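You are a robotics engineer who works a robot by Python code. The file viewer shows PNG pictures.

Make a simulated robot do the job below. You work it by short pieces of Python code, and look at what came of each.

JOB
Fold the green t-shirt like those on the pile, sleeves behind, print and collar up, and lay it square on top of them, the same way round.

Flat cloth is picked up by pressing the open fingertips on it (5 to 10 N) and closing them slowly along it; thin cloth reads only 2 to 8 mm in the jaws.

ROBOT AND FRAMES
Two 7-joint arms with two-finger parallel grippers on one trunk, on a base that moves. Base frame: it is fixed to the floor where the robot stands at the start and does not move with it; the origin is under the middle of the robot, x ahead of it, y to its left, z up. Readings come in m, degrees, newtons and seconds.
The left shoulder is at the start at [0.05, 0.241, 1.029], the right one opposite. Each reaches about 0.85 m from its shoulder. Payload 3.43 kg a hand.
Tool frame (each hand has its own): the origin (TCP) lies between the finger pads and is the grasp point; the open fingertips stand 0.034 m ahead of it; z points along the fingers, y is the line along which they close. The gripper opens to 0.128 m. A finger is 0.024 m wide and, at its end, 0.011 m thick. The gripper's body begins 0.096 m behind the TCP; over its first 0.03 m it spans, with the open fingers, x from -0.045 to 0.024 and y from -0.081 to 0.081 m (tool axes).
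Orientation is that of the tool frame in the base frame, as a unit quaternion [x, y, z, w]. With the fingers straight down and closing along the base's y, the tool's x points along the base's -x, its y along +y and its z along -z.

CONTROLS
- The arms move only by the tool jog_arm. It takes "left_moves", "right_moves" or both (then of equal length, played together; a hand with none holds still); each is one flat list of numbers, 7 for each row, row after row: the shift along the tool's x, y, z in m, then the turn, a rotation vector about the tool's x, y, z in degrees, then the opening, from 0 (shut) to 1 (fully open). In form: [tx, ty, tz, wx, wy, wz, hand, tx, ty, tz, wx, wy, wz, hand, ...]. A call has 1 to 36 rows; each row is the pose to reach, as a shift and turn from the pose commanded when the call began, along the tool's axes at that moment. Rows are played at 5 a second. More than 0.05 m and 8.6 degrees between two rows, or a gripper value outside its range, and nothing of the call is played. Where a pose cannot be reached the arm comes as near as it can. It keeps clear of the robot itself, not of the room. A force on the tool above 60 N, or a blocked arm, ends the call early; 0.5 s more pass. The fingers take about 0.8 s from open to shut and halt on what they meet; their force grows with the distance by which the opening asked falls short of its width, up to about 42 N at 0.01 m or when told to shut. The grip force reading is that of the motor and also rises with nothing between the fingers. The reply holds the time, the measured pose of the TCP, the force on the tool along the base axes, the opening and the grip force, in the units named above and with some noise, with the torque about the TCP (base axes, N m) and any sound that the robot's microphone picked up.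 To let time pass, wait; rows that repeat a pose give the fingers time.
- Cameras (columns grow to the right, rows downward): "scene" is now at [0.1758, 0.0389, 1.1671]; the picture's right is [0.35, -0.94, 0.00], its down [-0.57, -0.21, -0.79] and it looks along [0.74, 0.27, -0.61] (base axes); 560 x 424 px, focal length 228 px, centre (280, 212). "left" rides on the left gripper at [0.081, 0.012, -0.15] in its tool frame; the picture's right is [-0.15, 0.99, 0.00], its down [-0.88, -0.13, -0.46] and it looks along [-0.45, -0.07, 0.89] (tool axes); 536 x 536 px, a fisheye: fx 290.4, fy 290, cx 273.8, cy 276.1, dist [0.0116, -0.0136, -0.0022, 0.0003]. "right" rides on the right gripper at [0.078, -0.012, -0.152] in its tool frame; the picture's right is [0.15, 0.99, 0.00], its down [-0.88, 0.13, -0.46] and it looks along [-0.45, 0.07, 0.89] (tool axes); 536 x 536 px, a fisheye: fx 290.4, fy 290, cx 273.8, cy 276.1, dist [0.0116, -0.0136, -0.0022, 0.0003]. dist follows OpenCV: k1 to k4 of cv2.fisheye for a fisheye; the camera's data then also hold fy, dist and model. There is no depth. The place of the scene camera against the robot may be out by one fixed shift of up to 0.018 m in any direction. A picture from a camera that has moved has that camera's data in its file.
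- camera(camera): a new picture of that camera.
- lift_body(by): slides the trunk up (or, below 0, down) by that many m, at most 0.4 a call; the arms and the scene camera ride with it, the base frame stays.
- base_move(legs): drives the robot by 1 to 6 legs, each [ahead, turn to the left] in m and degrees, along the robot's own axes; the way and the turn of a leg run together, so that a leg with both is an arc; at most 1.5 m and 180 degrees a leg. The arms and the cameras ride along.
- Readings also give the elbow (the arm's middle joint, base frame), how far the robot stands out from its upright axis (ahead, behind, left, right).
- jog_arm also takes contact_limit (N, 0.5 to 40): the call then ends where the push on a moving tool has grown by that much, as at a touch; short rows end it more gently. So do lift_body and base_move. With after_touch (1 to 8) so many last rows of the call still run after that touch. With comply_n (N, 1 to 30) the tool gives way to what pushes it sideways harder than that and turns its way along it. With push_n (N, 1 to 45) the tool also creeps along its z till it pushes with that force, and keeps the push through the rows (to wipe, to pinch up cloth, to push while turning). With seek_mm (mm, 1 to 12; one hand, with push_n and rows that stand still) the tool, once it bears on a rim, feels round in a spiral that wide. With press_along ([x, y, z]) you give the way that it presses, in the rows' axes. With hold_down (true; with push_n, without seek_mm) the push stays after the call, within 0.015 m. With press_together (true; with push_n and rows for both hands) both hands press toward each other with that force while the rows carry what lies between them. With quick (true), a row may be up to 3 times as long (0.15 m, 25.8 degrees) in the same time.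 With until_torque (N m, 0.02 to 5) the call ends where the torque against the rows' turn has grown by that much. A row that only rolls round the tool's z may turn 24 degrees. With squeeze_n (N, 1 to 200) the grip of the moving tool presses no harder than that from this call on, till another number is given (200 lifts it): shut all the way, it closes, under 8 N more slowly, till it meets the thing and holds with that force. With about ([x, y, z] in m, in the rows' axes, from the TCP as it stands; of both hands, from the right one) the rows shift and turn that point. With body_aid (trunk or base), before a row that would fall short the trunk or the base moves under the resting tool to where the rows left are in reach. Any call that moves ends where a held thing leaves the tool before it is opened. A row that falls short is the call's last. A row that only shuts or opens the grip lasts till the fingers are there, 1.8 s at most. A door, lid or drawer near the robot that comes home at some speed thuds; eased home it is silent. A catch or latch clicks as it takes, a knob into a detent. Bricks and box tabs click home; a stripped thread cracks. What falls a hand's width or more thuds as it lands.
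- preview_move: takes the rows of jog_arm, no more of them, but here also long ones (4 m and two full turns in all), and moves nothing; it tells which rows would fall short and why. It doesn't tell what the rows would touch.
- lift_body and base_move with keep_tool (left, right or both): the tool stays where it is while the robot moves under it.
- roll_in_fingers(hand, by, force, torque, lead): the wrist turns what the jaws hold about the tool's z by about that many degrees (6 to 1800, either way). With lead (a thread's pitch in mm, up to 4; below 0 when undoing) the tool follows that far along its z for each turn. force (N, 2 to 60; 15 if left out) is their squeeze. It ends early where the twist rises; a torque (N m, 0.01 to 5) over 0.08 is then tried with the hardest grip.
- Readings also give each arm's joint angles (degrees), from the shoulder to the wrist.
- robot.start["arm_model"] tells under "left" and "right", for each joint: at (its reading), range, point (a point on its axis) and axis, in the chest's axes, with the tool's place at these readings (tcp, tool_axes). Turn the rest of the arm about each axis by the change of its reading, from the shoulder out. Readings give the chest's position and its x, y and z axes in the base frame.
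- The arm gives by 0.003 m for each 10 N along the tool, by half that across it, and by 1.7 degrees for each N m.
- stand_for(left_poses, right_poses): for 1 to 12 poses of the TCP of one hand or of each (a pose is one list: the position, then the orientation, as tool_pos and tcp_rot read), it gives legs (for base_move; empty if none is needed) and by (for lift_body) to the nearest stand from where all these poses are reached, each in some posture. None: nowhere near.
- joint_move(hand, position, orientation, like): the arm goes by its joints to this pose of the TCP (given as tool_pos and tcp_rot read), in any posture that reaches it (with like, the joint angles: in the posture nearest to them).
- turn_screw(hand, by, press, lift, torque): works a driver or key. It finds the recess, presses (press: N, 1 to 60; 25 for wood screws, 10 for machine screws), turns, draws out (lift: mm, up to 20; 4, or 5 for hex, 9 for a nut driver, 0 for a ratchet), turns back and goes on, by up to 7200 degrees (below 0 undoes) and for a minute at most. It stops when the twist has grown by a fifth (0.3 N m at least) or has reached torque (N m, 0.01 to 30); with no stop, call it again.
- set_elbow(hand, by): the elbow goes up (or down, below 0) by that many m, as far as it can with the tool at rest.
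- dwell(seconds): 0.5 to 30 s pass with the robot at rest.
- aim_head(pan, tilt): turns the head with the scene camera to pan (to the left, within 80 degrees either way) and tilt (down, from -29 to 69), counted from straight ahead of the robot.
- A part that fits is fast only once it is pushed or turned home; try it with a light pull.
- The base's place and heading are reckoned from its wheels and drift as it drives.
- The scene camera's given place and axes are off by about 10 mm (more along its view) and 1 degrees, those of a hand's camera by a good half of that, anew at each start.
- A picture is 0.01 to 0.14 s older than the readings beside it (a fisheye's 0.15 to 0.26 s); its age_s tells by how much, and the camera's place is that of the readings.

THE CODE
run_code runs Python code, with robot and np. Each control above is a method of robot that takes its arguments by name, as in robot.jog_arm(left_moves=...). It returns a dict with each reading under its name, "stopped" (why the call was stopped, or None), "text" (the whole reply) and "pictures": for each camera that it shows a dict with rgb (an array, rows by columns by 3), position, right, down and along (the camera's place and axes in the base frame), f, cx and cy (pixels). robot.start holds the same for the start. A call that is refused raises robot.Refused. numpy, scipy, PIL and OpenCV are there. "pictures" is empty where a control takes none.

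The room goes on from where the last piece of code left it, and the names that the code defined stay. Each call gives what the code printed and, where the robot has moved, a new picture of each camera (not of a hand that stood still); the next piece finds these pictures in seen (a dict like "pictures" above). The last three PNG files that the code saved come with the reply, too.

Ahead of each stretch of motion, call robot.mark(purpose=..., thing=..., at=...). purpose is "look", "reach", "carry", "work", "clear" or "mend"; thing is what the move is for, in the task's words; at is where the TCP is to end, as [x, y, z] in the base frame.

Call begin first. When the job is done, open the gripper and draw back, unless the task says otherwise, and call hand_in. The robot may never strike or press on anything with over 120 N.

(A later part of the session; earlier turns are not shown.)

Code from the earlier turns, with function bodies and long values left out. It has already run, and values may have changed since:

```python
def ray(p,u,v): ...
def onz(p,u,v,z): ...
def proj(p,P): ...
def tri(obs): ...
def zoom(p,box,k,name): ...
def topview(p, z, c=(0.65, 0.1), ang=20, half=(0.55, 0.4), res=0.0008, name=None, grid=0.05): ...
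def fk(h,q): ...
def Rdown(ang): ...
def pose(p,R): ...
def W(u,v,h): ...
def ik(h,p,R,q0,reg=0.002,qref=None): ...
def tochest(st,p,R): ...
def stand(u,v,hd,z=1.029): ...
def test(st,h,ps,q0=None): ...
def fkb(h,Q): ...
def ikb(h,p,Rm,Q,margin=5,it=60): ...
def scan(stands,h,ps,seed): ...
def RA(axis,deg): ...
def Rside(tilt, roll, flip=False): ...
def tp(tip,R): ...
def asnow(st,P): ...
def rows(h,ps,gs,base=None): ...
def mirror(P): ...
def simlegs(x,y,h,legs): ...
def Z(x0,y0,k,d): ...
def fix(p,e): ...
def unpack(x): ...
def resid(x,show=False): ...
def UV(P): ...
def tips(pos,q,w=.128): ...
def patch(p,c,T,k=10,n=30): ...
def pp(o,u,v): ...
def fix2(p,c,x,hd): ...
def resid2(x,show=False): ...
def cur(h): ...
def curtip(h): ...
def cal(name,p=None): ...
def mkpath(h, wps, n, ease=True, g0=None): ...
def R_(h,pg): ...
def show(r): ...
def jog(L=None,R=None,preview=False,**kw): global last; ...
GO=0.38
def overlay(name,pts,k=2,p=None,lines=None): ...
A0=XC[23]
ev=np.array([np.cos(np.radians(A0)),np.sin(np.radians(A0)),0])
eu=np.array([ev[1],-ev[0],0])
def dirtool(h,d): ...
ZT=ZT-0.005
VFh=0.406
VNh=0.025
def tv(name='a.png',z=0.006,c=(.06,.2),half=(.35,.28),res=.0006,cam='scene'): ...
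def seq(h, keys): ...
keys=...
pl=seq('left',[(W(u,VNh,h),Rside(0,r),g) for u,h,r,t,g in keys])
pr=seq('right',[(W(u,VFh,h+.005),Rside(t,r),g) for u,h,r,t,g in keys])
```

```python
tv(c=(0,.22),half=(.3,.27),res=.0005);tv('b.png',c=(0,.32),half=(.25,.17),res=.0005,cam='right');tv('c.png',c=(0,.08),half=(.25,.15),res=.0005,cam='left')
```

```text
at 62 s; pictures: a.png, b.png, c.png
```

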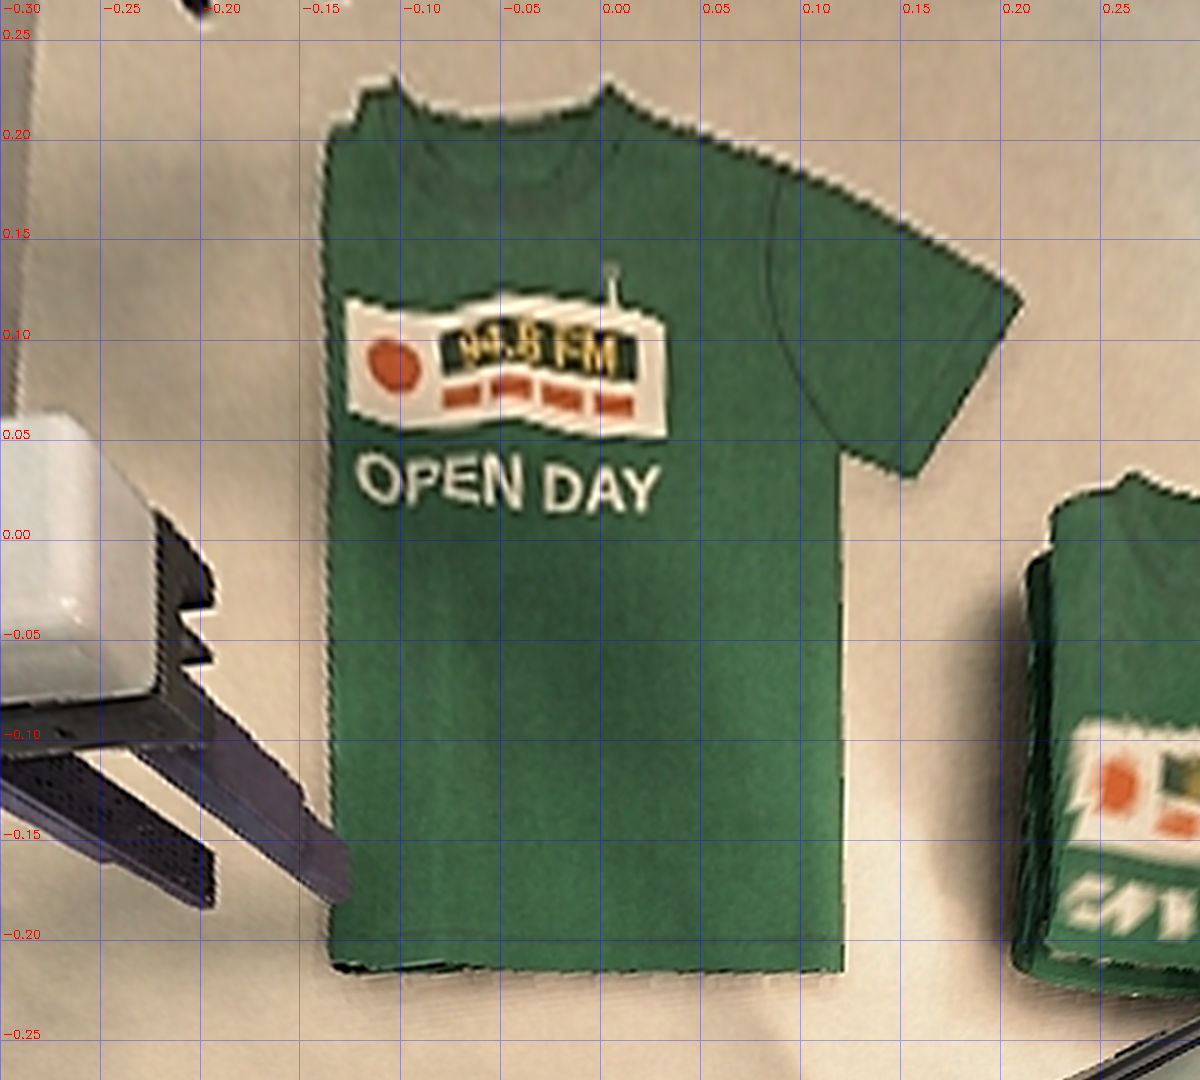

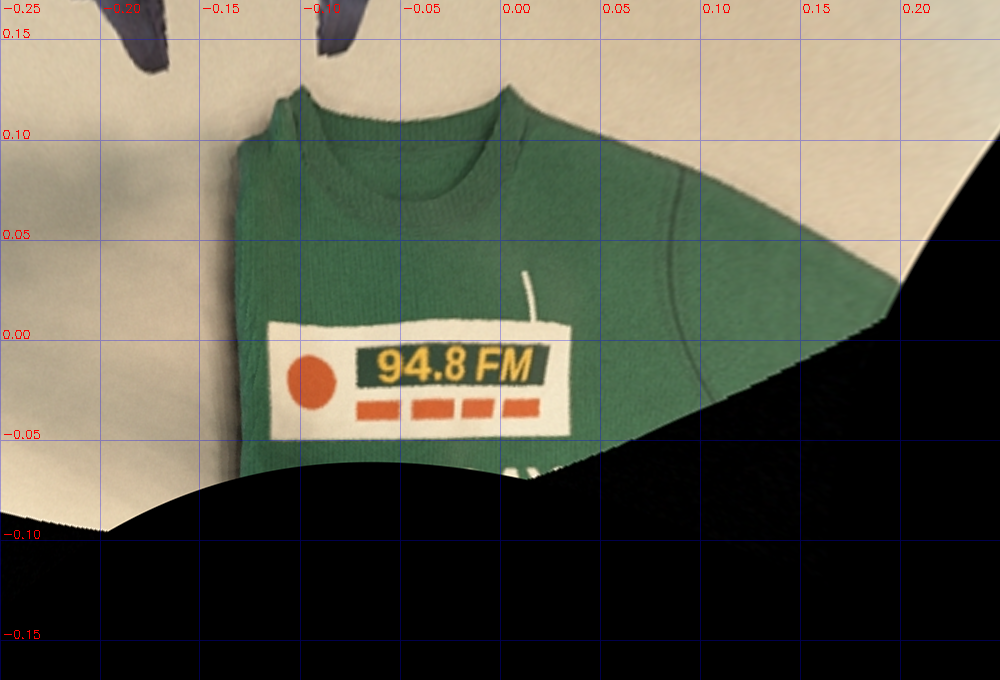

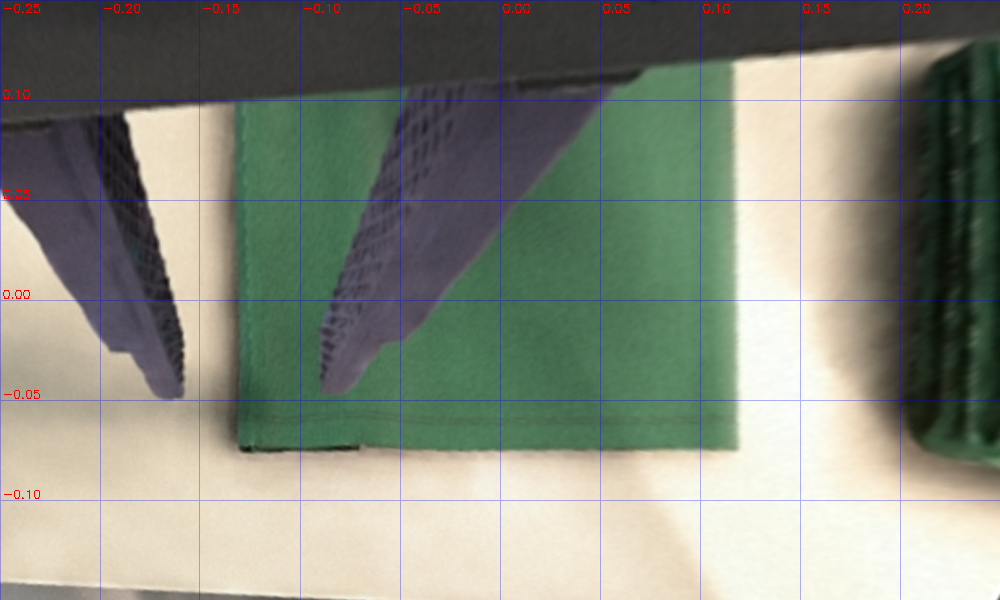

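```python
U2=0.048;VN=0.029;VF=0.400
keys=[(-.04,.085,0),(U2,.05,0),(U2,0,0),(.025,0,0),(-.02,.10,0),(-.125,.17,0),(-.14,.185,0),(-.04,.08,-10),(.025,.013,-18),(.055,.035,-11),(.05,.07,-5)]
jog(L=([tp(W(u,VN,h),Rside(0,r)) for u,h,r in keys],[0]*len(keys)),R=([tp(W(u,VF+.005,h),Rside(22,r)) for u,h,r in keys],[0]*len(keys)),preview=True)
```

```text
left hand would fall short: row 9, 10 (row 9: the arm would meet the robot's body; short by 0.015 m and 1.0 degrees; another posture of the arm reaches the last pose; with body_aid the robot looks for a place from which the rows are in reach)
at 62 s; pictures: scene
```

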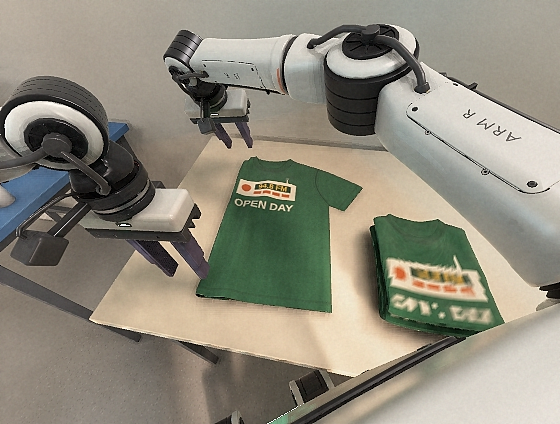

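```python
for rl,tn in((-12,0),(-18,-8),(-18,8),(-14,-5),(-8,0)):
    keys=[(-.04,.085,0,0),(U2,.05,0,0),(U2,0,0,0),(.025,0,0,0),(-.02,.10,0,0),(-.125,.17,0,0),(-.04,.08,rl/2,tn/2),(.025,.013,rl,tn),(.04,.024,rl*.8,tn),(.055,.04,rl*.5,tn),(.05,.07,0,0)]
    print(rl,tn);jog(L=([tp(W(u,VN,h),Rside(t,r)) for u,h,r,t in keys],[0]*len(keys)),preview=True)
```

```text
-12 0
every row is in reach
-18 -8
left hand would fall short: row 8, 9, 10, 11 (row 8: the arm would meet the robot's body; short by 0.023 m and 2.0 degrees; another posture of the arm reaches the last pose; with body_aid the robot looks for a place from which the rows are in reach)
-18 8
every row is in reach
-14 -5
left hand would fall short: row 9, 10 (row 9: the arm would meet the other arm; short by 0.005 m and 1.0 degrees; another posture of the arm reaches the last pose; with body_aid the robot looks for a place from which the rows are in reach)
-8 0
every row is in reach
at 62 s; pictures: scene
```

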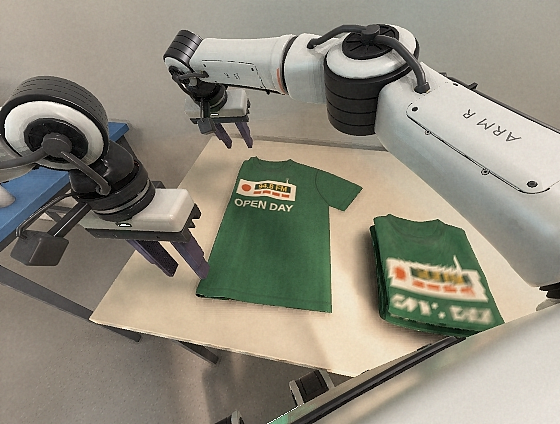

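```python
VN=0.030;VF=0.401
robot.mark(purpose='reach',thing='green t-shirt',at=tp(W(U2,VN,0),Rside(0,0))[:3])
keys=[(-.04,.08,0,23),(U2-.008,.045,0,22),(U2,.006,0,22)]
pl=mkpath('left',[(W(u,VN,h),Rside(0,r),GO) for u,h,r,t in keys],11,g0=GO)
pr=mkpath('right',[(W(u,VF,h+.005),Rside(t,r),GO) for u,h,r,t in keys],11,g0=GO)
jog(L=pl,R=pr)
```

```text
t 64.9 stopped None
left tip [0.049  0.0297 0.0062] F [0.2, 0.6, 0.0] w 0.0483 gf 0.2 [92.5, -9.0, -97.1, 96.6, -88.3, 82.0, -104.8]
right tip [0.0479 0.4013 0.0107] F [0.6, -1.4, 1.7] w 0.0488 gf 0.1 [98.7, 41.2, -111.5, 84.5, -104.1, 68.8, -102.0]
at 65 s; pictures: scene, right, left
```

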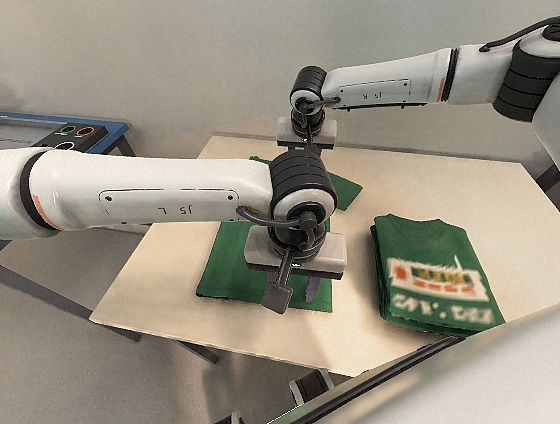

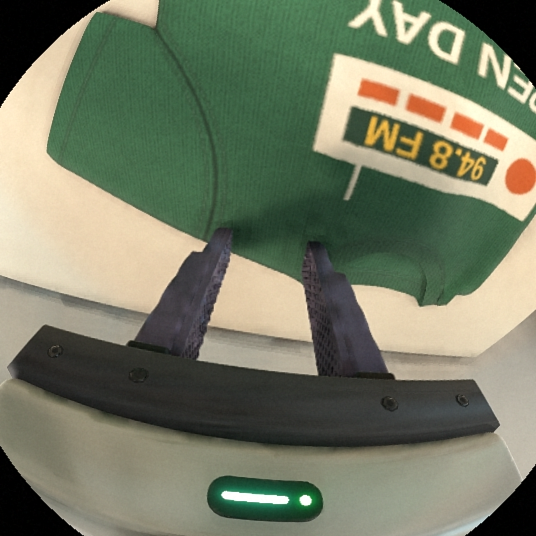

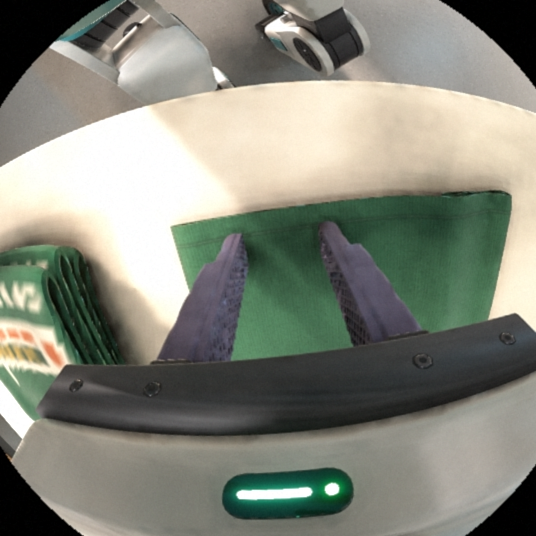

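```python
robot.mark(purpose='work',thing='green t-shirt',at=tp(W(.025,VN,0),Rside(0,0))[:3])
def pinchrows(h,g0,shift,pre=np.zeros(3),n0=7,n=10):
    out=[]
    for i in range(n0): out+=dirtool(h,pre*min(1,(i+1)/2))+[0,0,0,g0]
    for i in range(1,n+1): out+=dirtool(h,pre+shift*i/n)+[0,0,0,float(g0*(1-i/n))]
    for i in range(1,3): out+=dirtool(h,pre+shift*(1+.01*i))+[0,0,0,0]
    return out
last=robot.jog_arm(left_moves=pinchrows('left',GO,-eu*.022,pre=-eu*.001),right_moves=pinchrows('right',GO,-eu*.022,pre=-ev*.003),push_n=7);show(last)
```

```text
t 69.1 stopped None
left tip [0.0267 0.0297 0.0001] F [1.7, -1.5, 7.2] w 0.0032 gf 41.9 [92.2, -5.1, -98.1, 99.3, -89.5, 81.0, -105.8]
right tip [0.0257 0.4026 0.0044] F [2.2, -1.9, 8.0] w 0.006 gf 5.7 [97.0, 36.9, -110.9, 80.4, -103.9, 68.6, -101.5]
at 69 s; pictures: scene, right, left
```

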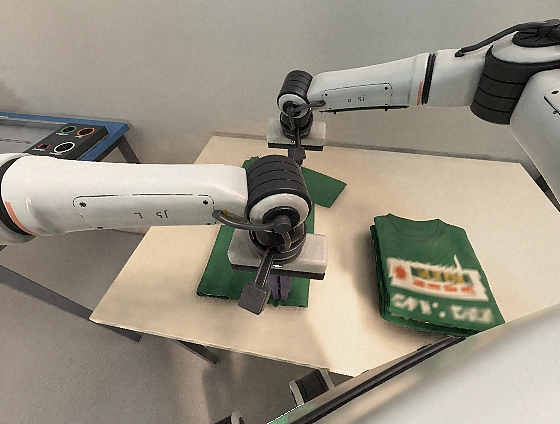

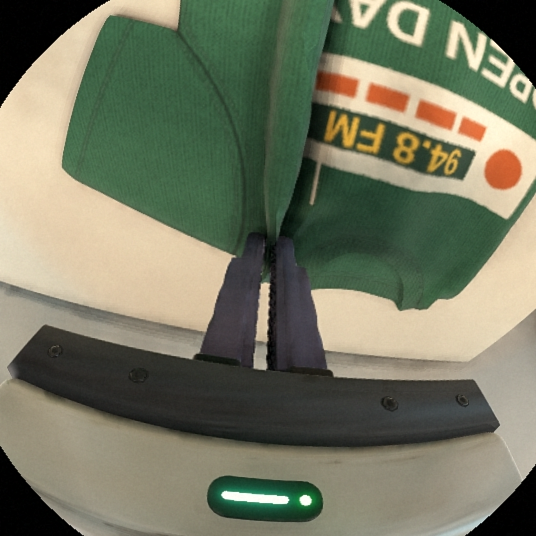

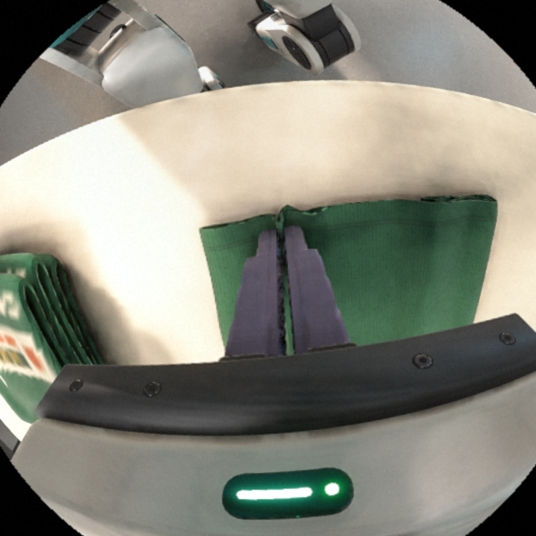

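```python
VNh=0.0285;VFh=0.4035
robot.mark(purpose='work',thing='green t-shirt',at=tp(W(-.122,VNh,.168),Rside(0,0))[:3])
keys=[(.02,.025,0),(-.035,.10,0),(-.122,.168,0)]
pl=mkpath('left',[(W(u,VNh,h),Rside(0,r),0) for u,h,r in keys],16,g0=0)
pr=mkpath('right',[(W(u,VFh,h+.003),Rside(22,r),0) for u,h,r in keys],16,g0=0)
jog(L=pl,R=pr)
```

```text
t 72.9 stopped None
left tip [-0.123   0.0297  0.1653] F [0.4, -0.6, -2.5] w 0.0032 gf 42.0 [104.9, 18.4, -82.5, 102.2, -73.2, 99.1, -124.0]
right tip [-0.1217  0.4041  0.1661] F [0.6, -1.0, -1.3] w 0.0057 gf 4.9 [104.9, 5.3, -101.5, 37.5, -92.0, 85.1, -118.9]
at 73 s; pictures: scene, right, left
```

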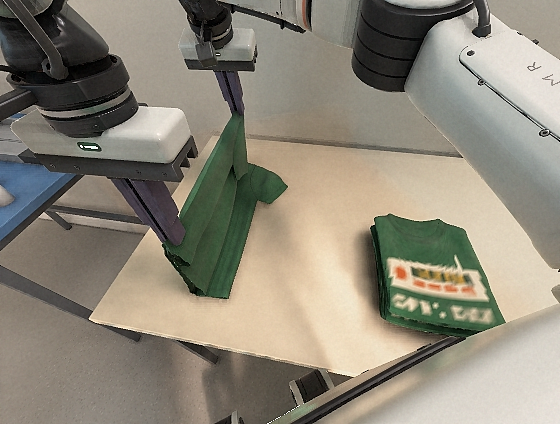

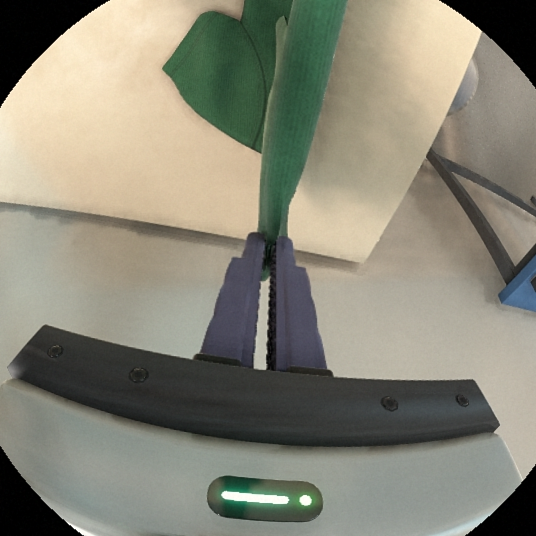

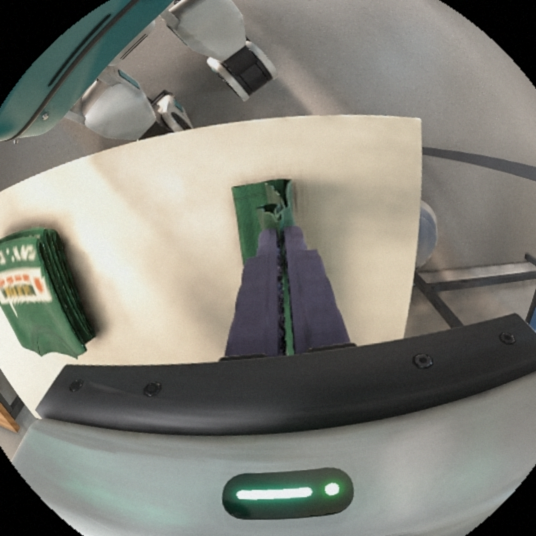

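```python
zoom(seen['scene'],(150,100,300,310),6,'a.png');zoom(seen['right'],(150,0,360,280),4,'b.png');zoom(seen['left'],(210,160,330,280),8,'c.png')
print(UV(onz(cal('scene'),229,298,ZT+.003)),UV(onz(cal('left'),232,186,ZT+.003)),UV(onz(cal('right'),162.5,68,ZT+.003)),UV(onz(cal('scene'),288,187,ZT+.003)))
```

```text
[-0.0685  0.0079  0.003 ] [-0.0704  0.0061  0.003 ] [0.0127 0.319  0.003 ] [0.0115 0.3219 0.003 ]
at 73 s; pictures: a.png, b.png, c.png
```

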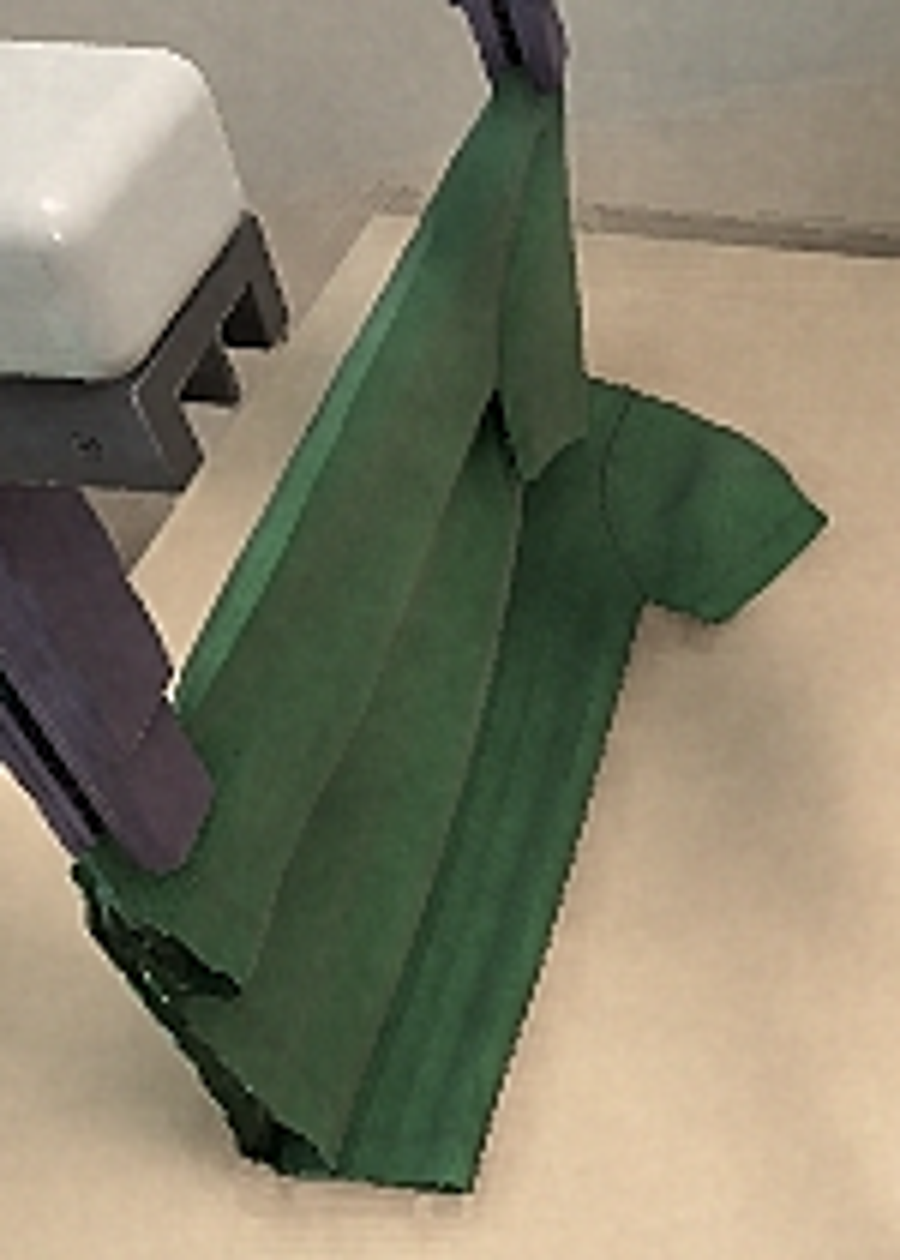

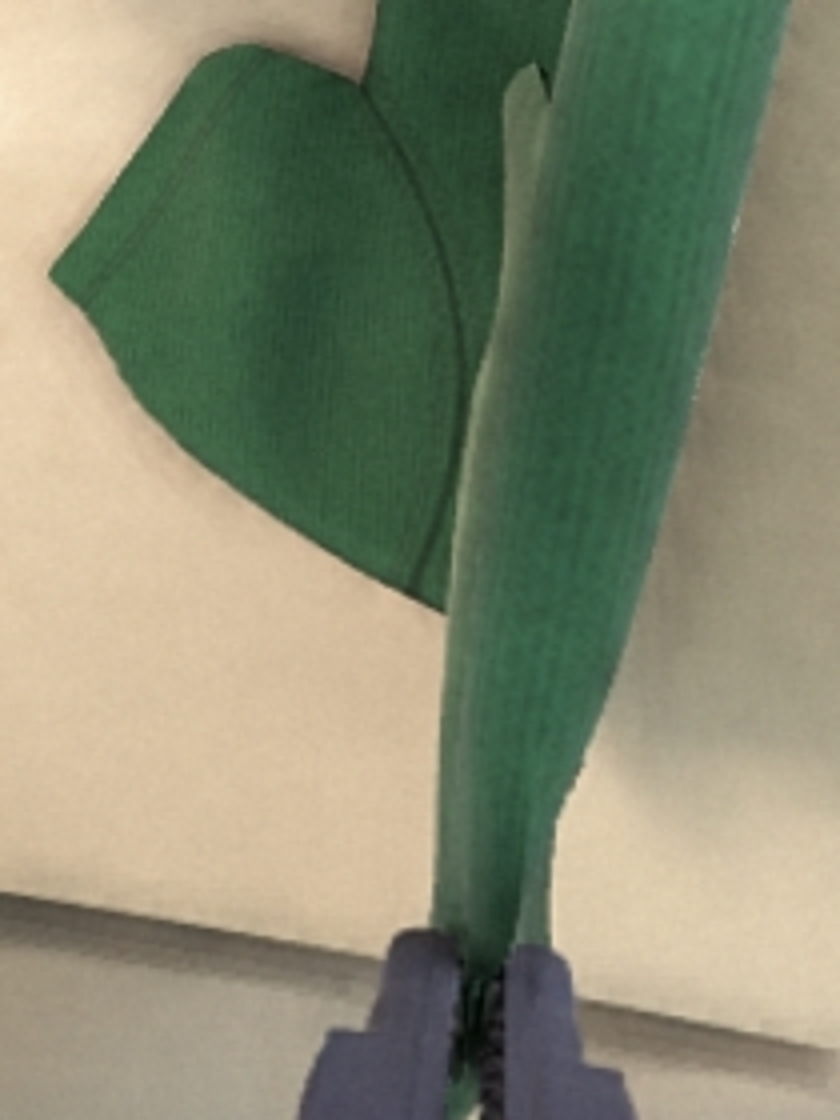

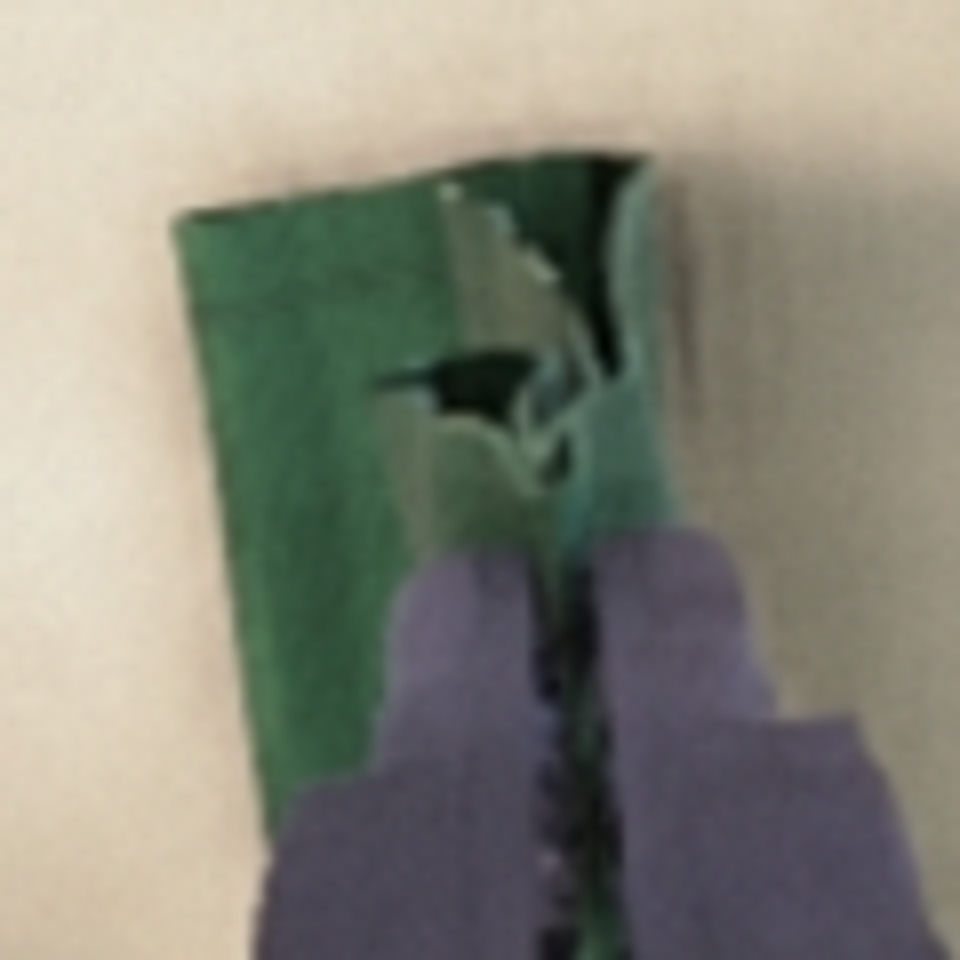

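```python
P_,e_=tri([(cal('scene'),237.3,180),(cal('right'),282.8,15.8)]);print(UV(P_),e_)
def onu(p,uu,vv,u):
    o,d=ray(p,uu,vv);t=(u-UV(o)[0])/(d@eu);return UV(o+t*d)
for u in(-.1,-.11,-.12): print(u,onu(cal('scene'),247,172.3,u))
print('strip',UV(tri([(cal('scene'),150+240/6-.5,100+992/6-.5),(cal('left'),210+370/8-.5,160+383/8-.5)])[0]))
print('back layer',UV(tri([(cal('scene'),150+335/6-.5,100+1165/6-.5),(cal('left'),210+440/8-.5,160+188/8-.5)])[0]))
print('front',UV(tri([(cal('scene'),150+243/6-.5,100+1150/6-.5),(cal('left'),210+655/8-.5,160+158/8-.5)])[0]))
```

```text
[-0.1039  0.2575  0.0739] [0.0005, 0.0005]
-0.1 [-0.1     0.3283  0.0394]
-0.11 [-0.11    0.3587  0.0135]
-0.12 [-0.12    0.3891 -0.0125]
strip [-0.1062  0.0098  0.1251]
back layer [-0.1102  0.0064  0.017 ]
front [-0.1406  0.007   0.0168]
at 73 s; pictures: none, as the robot has not moved
```

```python
robot.mark(purpose='work',thing='green t-shirt',at=tp(W(.033,VNh,.013),Rside(5,-16))[:3])
keys=[(-.098,.148,-4,0),(-.055,.097,-10,2),(-.016,.05,-15,4),(.009,.026,-16,5),(.033,.013,-16,5)]
pl=mkpath('left',[(W(u,VNh,h),Rside(t,r),0) for u,h,r,t in keys],20,g0=0)
pr=mkpath('right',[(W(u,VFh,h+.004),Rside(22,r),0) for u,h,r,t in keys],20,g0=0)
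t_=robot.preview_move(left_moves=R_('left',pl),right_moves=R_('right',pr))['text'];print(t_)
if t_.startswith('every'): jog(L=pl,R=pr)
```

```text
left hand would fall short: row 19, 20 (row 19: the arm would meet the robot's body; short by 0.005 m and 0.0 degrees; no clear posture reaches the last pose from here; it does with the base -0.1 m ahead and 0.0 to the left; it does with the tool turned by [-14.0, -5.0, -1.0] degrees about the base axes; with body_aid the robot looks for a place from which the rows are in reach)
at 74 s; pictures: scene
```

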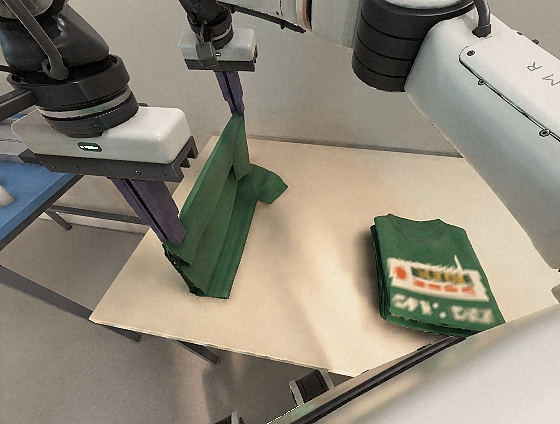

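```python
keys=[(-.098,.148,-4,0),(-.055,.097,-10,2),(-.016,.05,-14,4),(.009,.026,-14,6),(.033,.013,-13,7)]
pl=mkpath('left',[(W(u,VNh,h),Rside(t,r),0) for u,h,r,t in keys],20,g0=0)
pr=mkpath('right',[(W(u,VFh,h+.004),Rside(22,r),0) for u,h,r,t in keys],20,g0=0)
rel=[(.034,.014,-13,7,.2),(.035,.015,-13,7,.25),(.037,.016,-12,7,.25),(.04,.018,-11,7,.25),(.047,.022,-9,7,.25),(.055,.028,-7,7,.25),(.061,.038,-5,7,.28),(.061,.052,-3,6,.32),(.055,.07,0,5,GO)]
ql=seq('left',[(W(u,VNh,h),Rside(t,r),g) for u,h,r,t,g in rel]);qr=seq('right',[(W(u,VFh,h+.004),Rside(22,r),g) for u,h,r,t,g in rel])
t_=robot.preview_move(left_moves=R_('left',pl)+R_('left',ql),right_moves=R_('right',pr)+R_('right',qr))['text'];print(t_)
if t_.startswith('every'): jog(L=pl,R=pr)
```

```text
every row is in reach
t 78.5 stopped None
left tip [0.0338 0.0288 0.0123] F [-1.4, 1.4, -0.7] w 0.0032 gf 41.8 [98.1, -16.7, -100.6, 98.4, -92.4, 88.2, -95.6]
right tip [0.0329 0.4031 0.0172] F [1.1, 4.0, 1.4] w 0.0057 gf 5.1 [96.3, 48.8, -107.2, 89.2, -104.6, 59.0, -100.9]
at 78 s; pictures: scene, right, left
```

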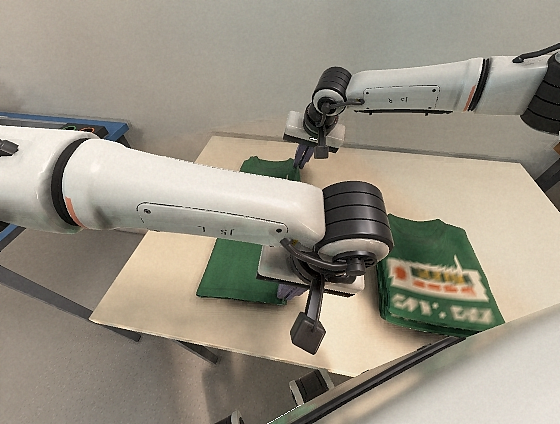

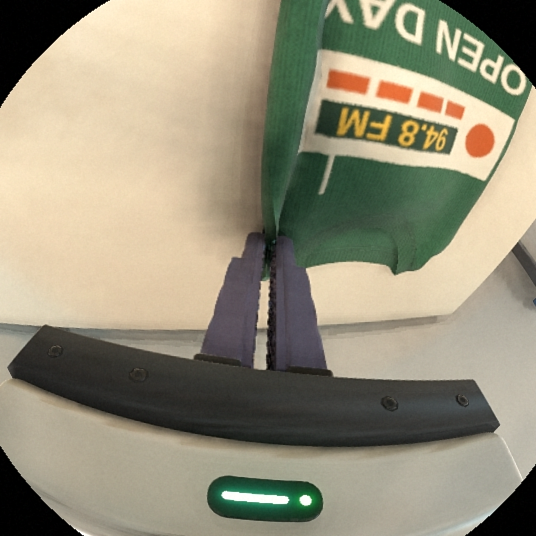

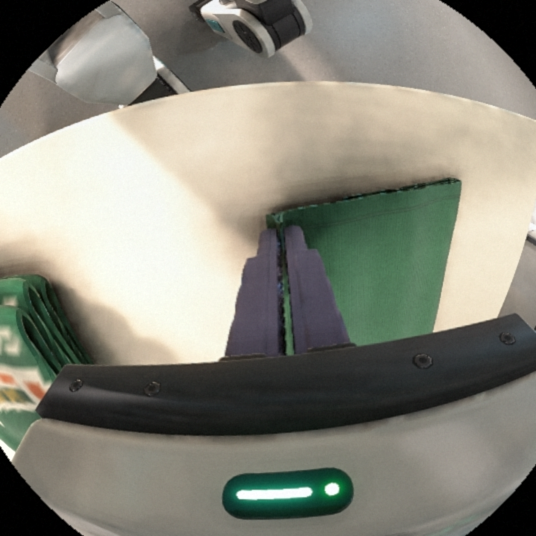

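```python
zoom(seen['left'],(250,160,480,270),6,'b.png');zoom(seen['scene'],(185,260,320,320),10,'c.png');tv('a.png',z=.012,c=(-.04,.33),half=(.16,.15),res=.0004,cam='right')
```

```text
at 78 s; pictures: b.png, c.png, a.png
```

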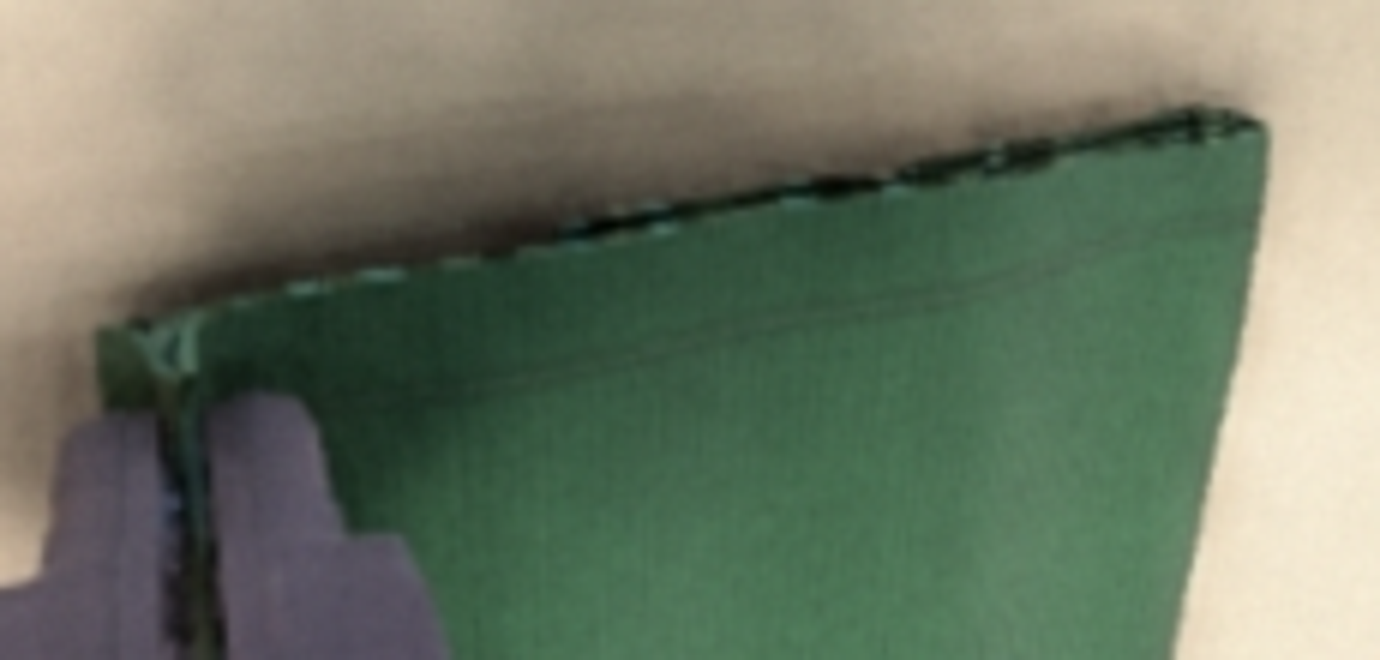

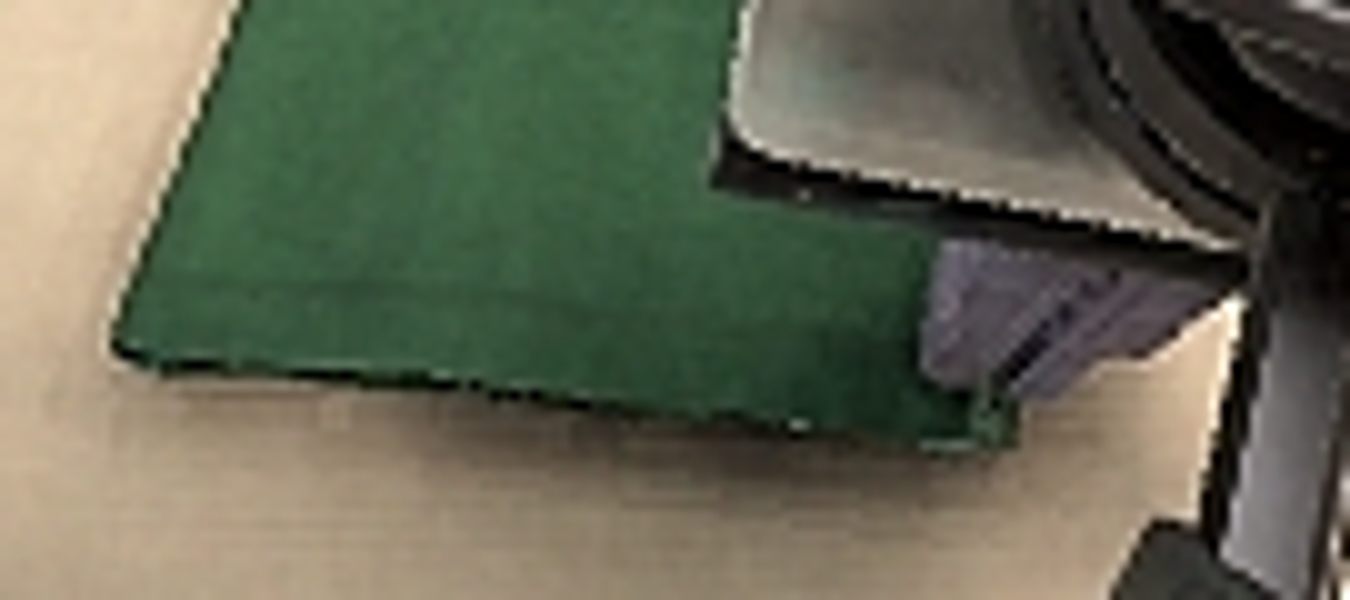

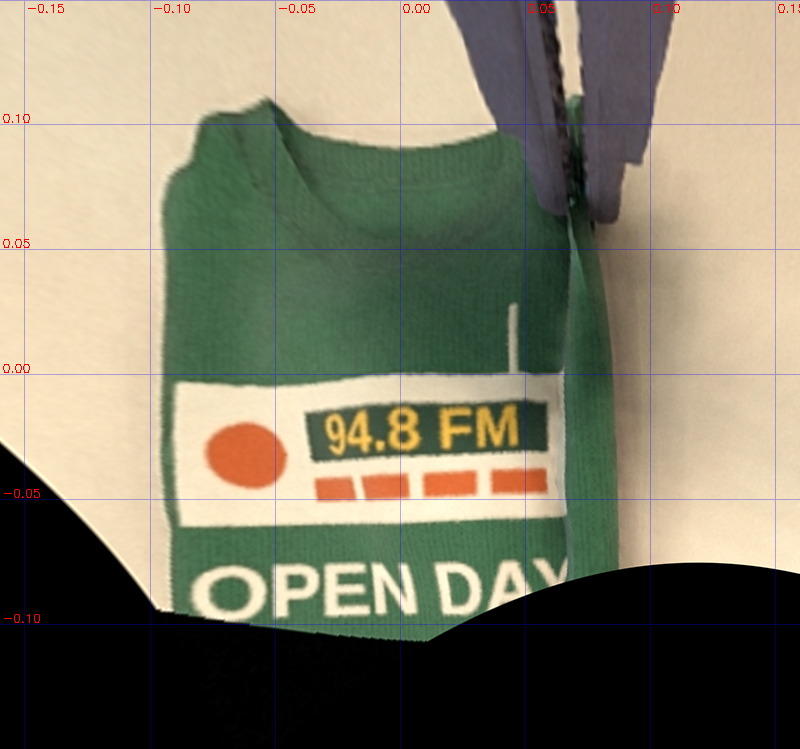

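```python
robot.mark(purpose='clear',thing='green t-shirt',at=tp(W(.055,VNh,.07),Rside(5,0))[:3])
jog(L=ql,R=qr)
```

```text
t 80.7 stopped None
left tip [0.055  0.0285 0.0705] F [0.0, 1.2, -1.1] w 0.0483 gf 0.0 [98.8, -8.6, -90.0, 101.3, -86.6, 86.4, -100.3]
right tip [0.0554 0.404  0.0744] F [2.4, -0.2, -0.3] w 0.0488 gf 0.1 [103.6, 42.8, -107.1, 84.6, -100.2, 76.4, -106.7]
at 81 s; pictures: scene, right, left
```

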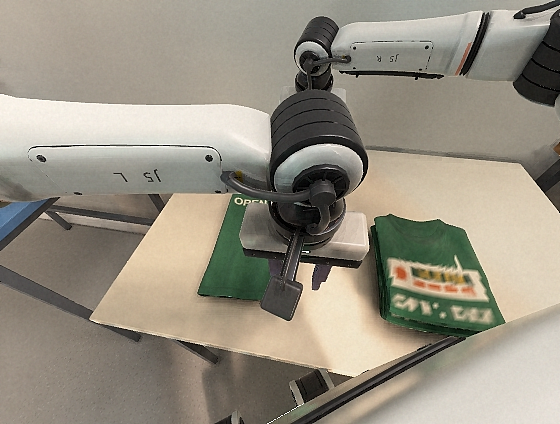

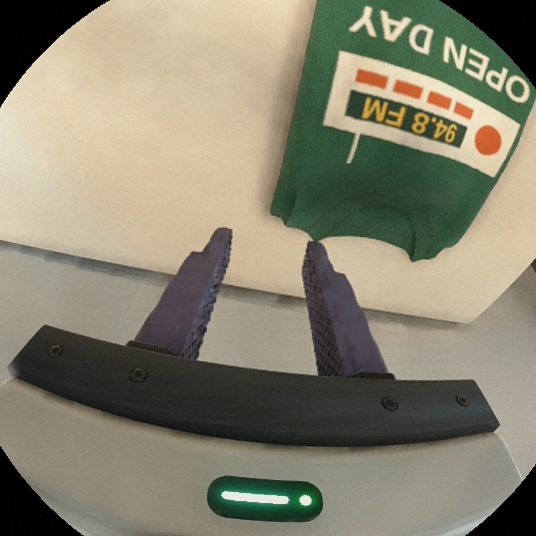

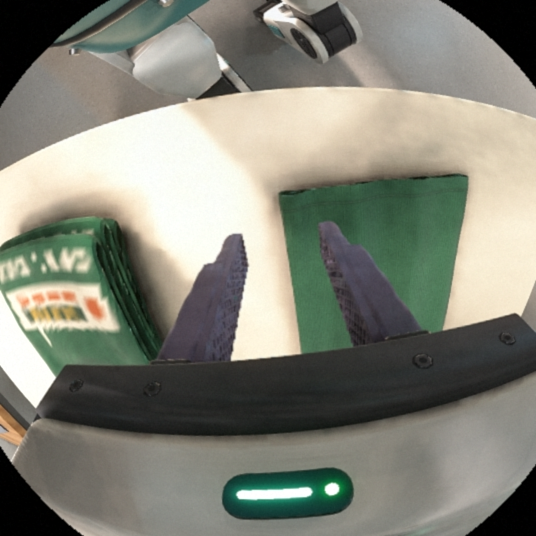

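```python
tv('a.png',z=.012,c=(0,.3),half=(.2,.18),res=.0004,cam='right');tv('b.png',z=.008,c=(0,.1),half=(.2,.13),res=.0004,cam='left');tv('c.png',z=.057,c=(.3,.1),half=(.15,.15),res=.0004,cam='scene')
V2={k:cal(k) for k in seen}
```

```text
at 81 s; pictures: a.png, b.png, c.png
```

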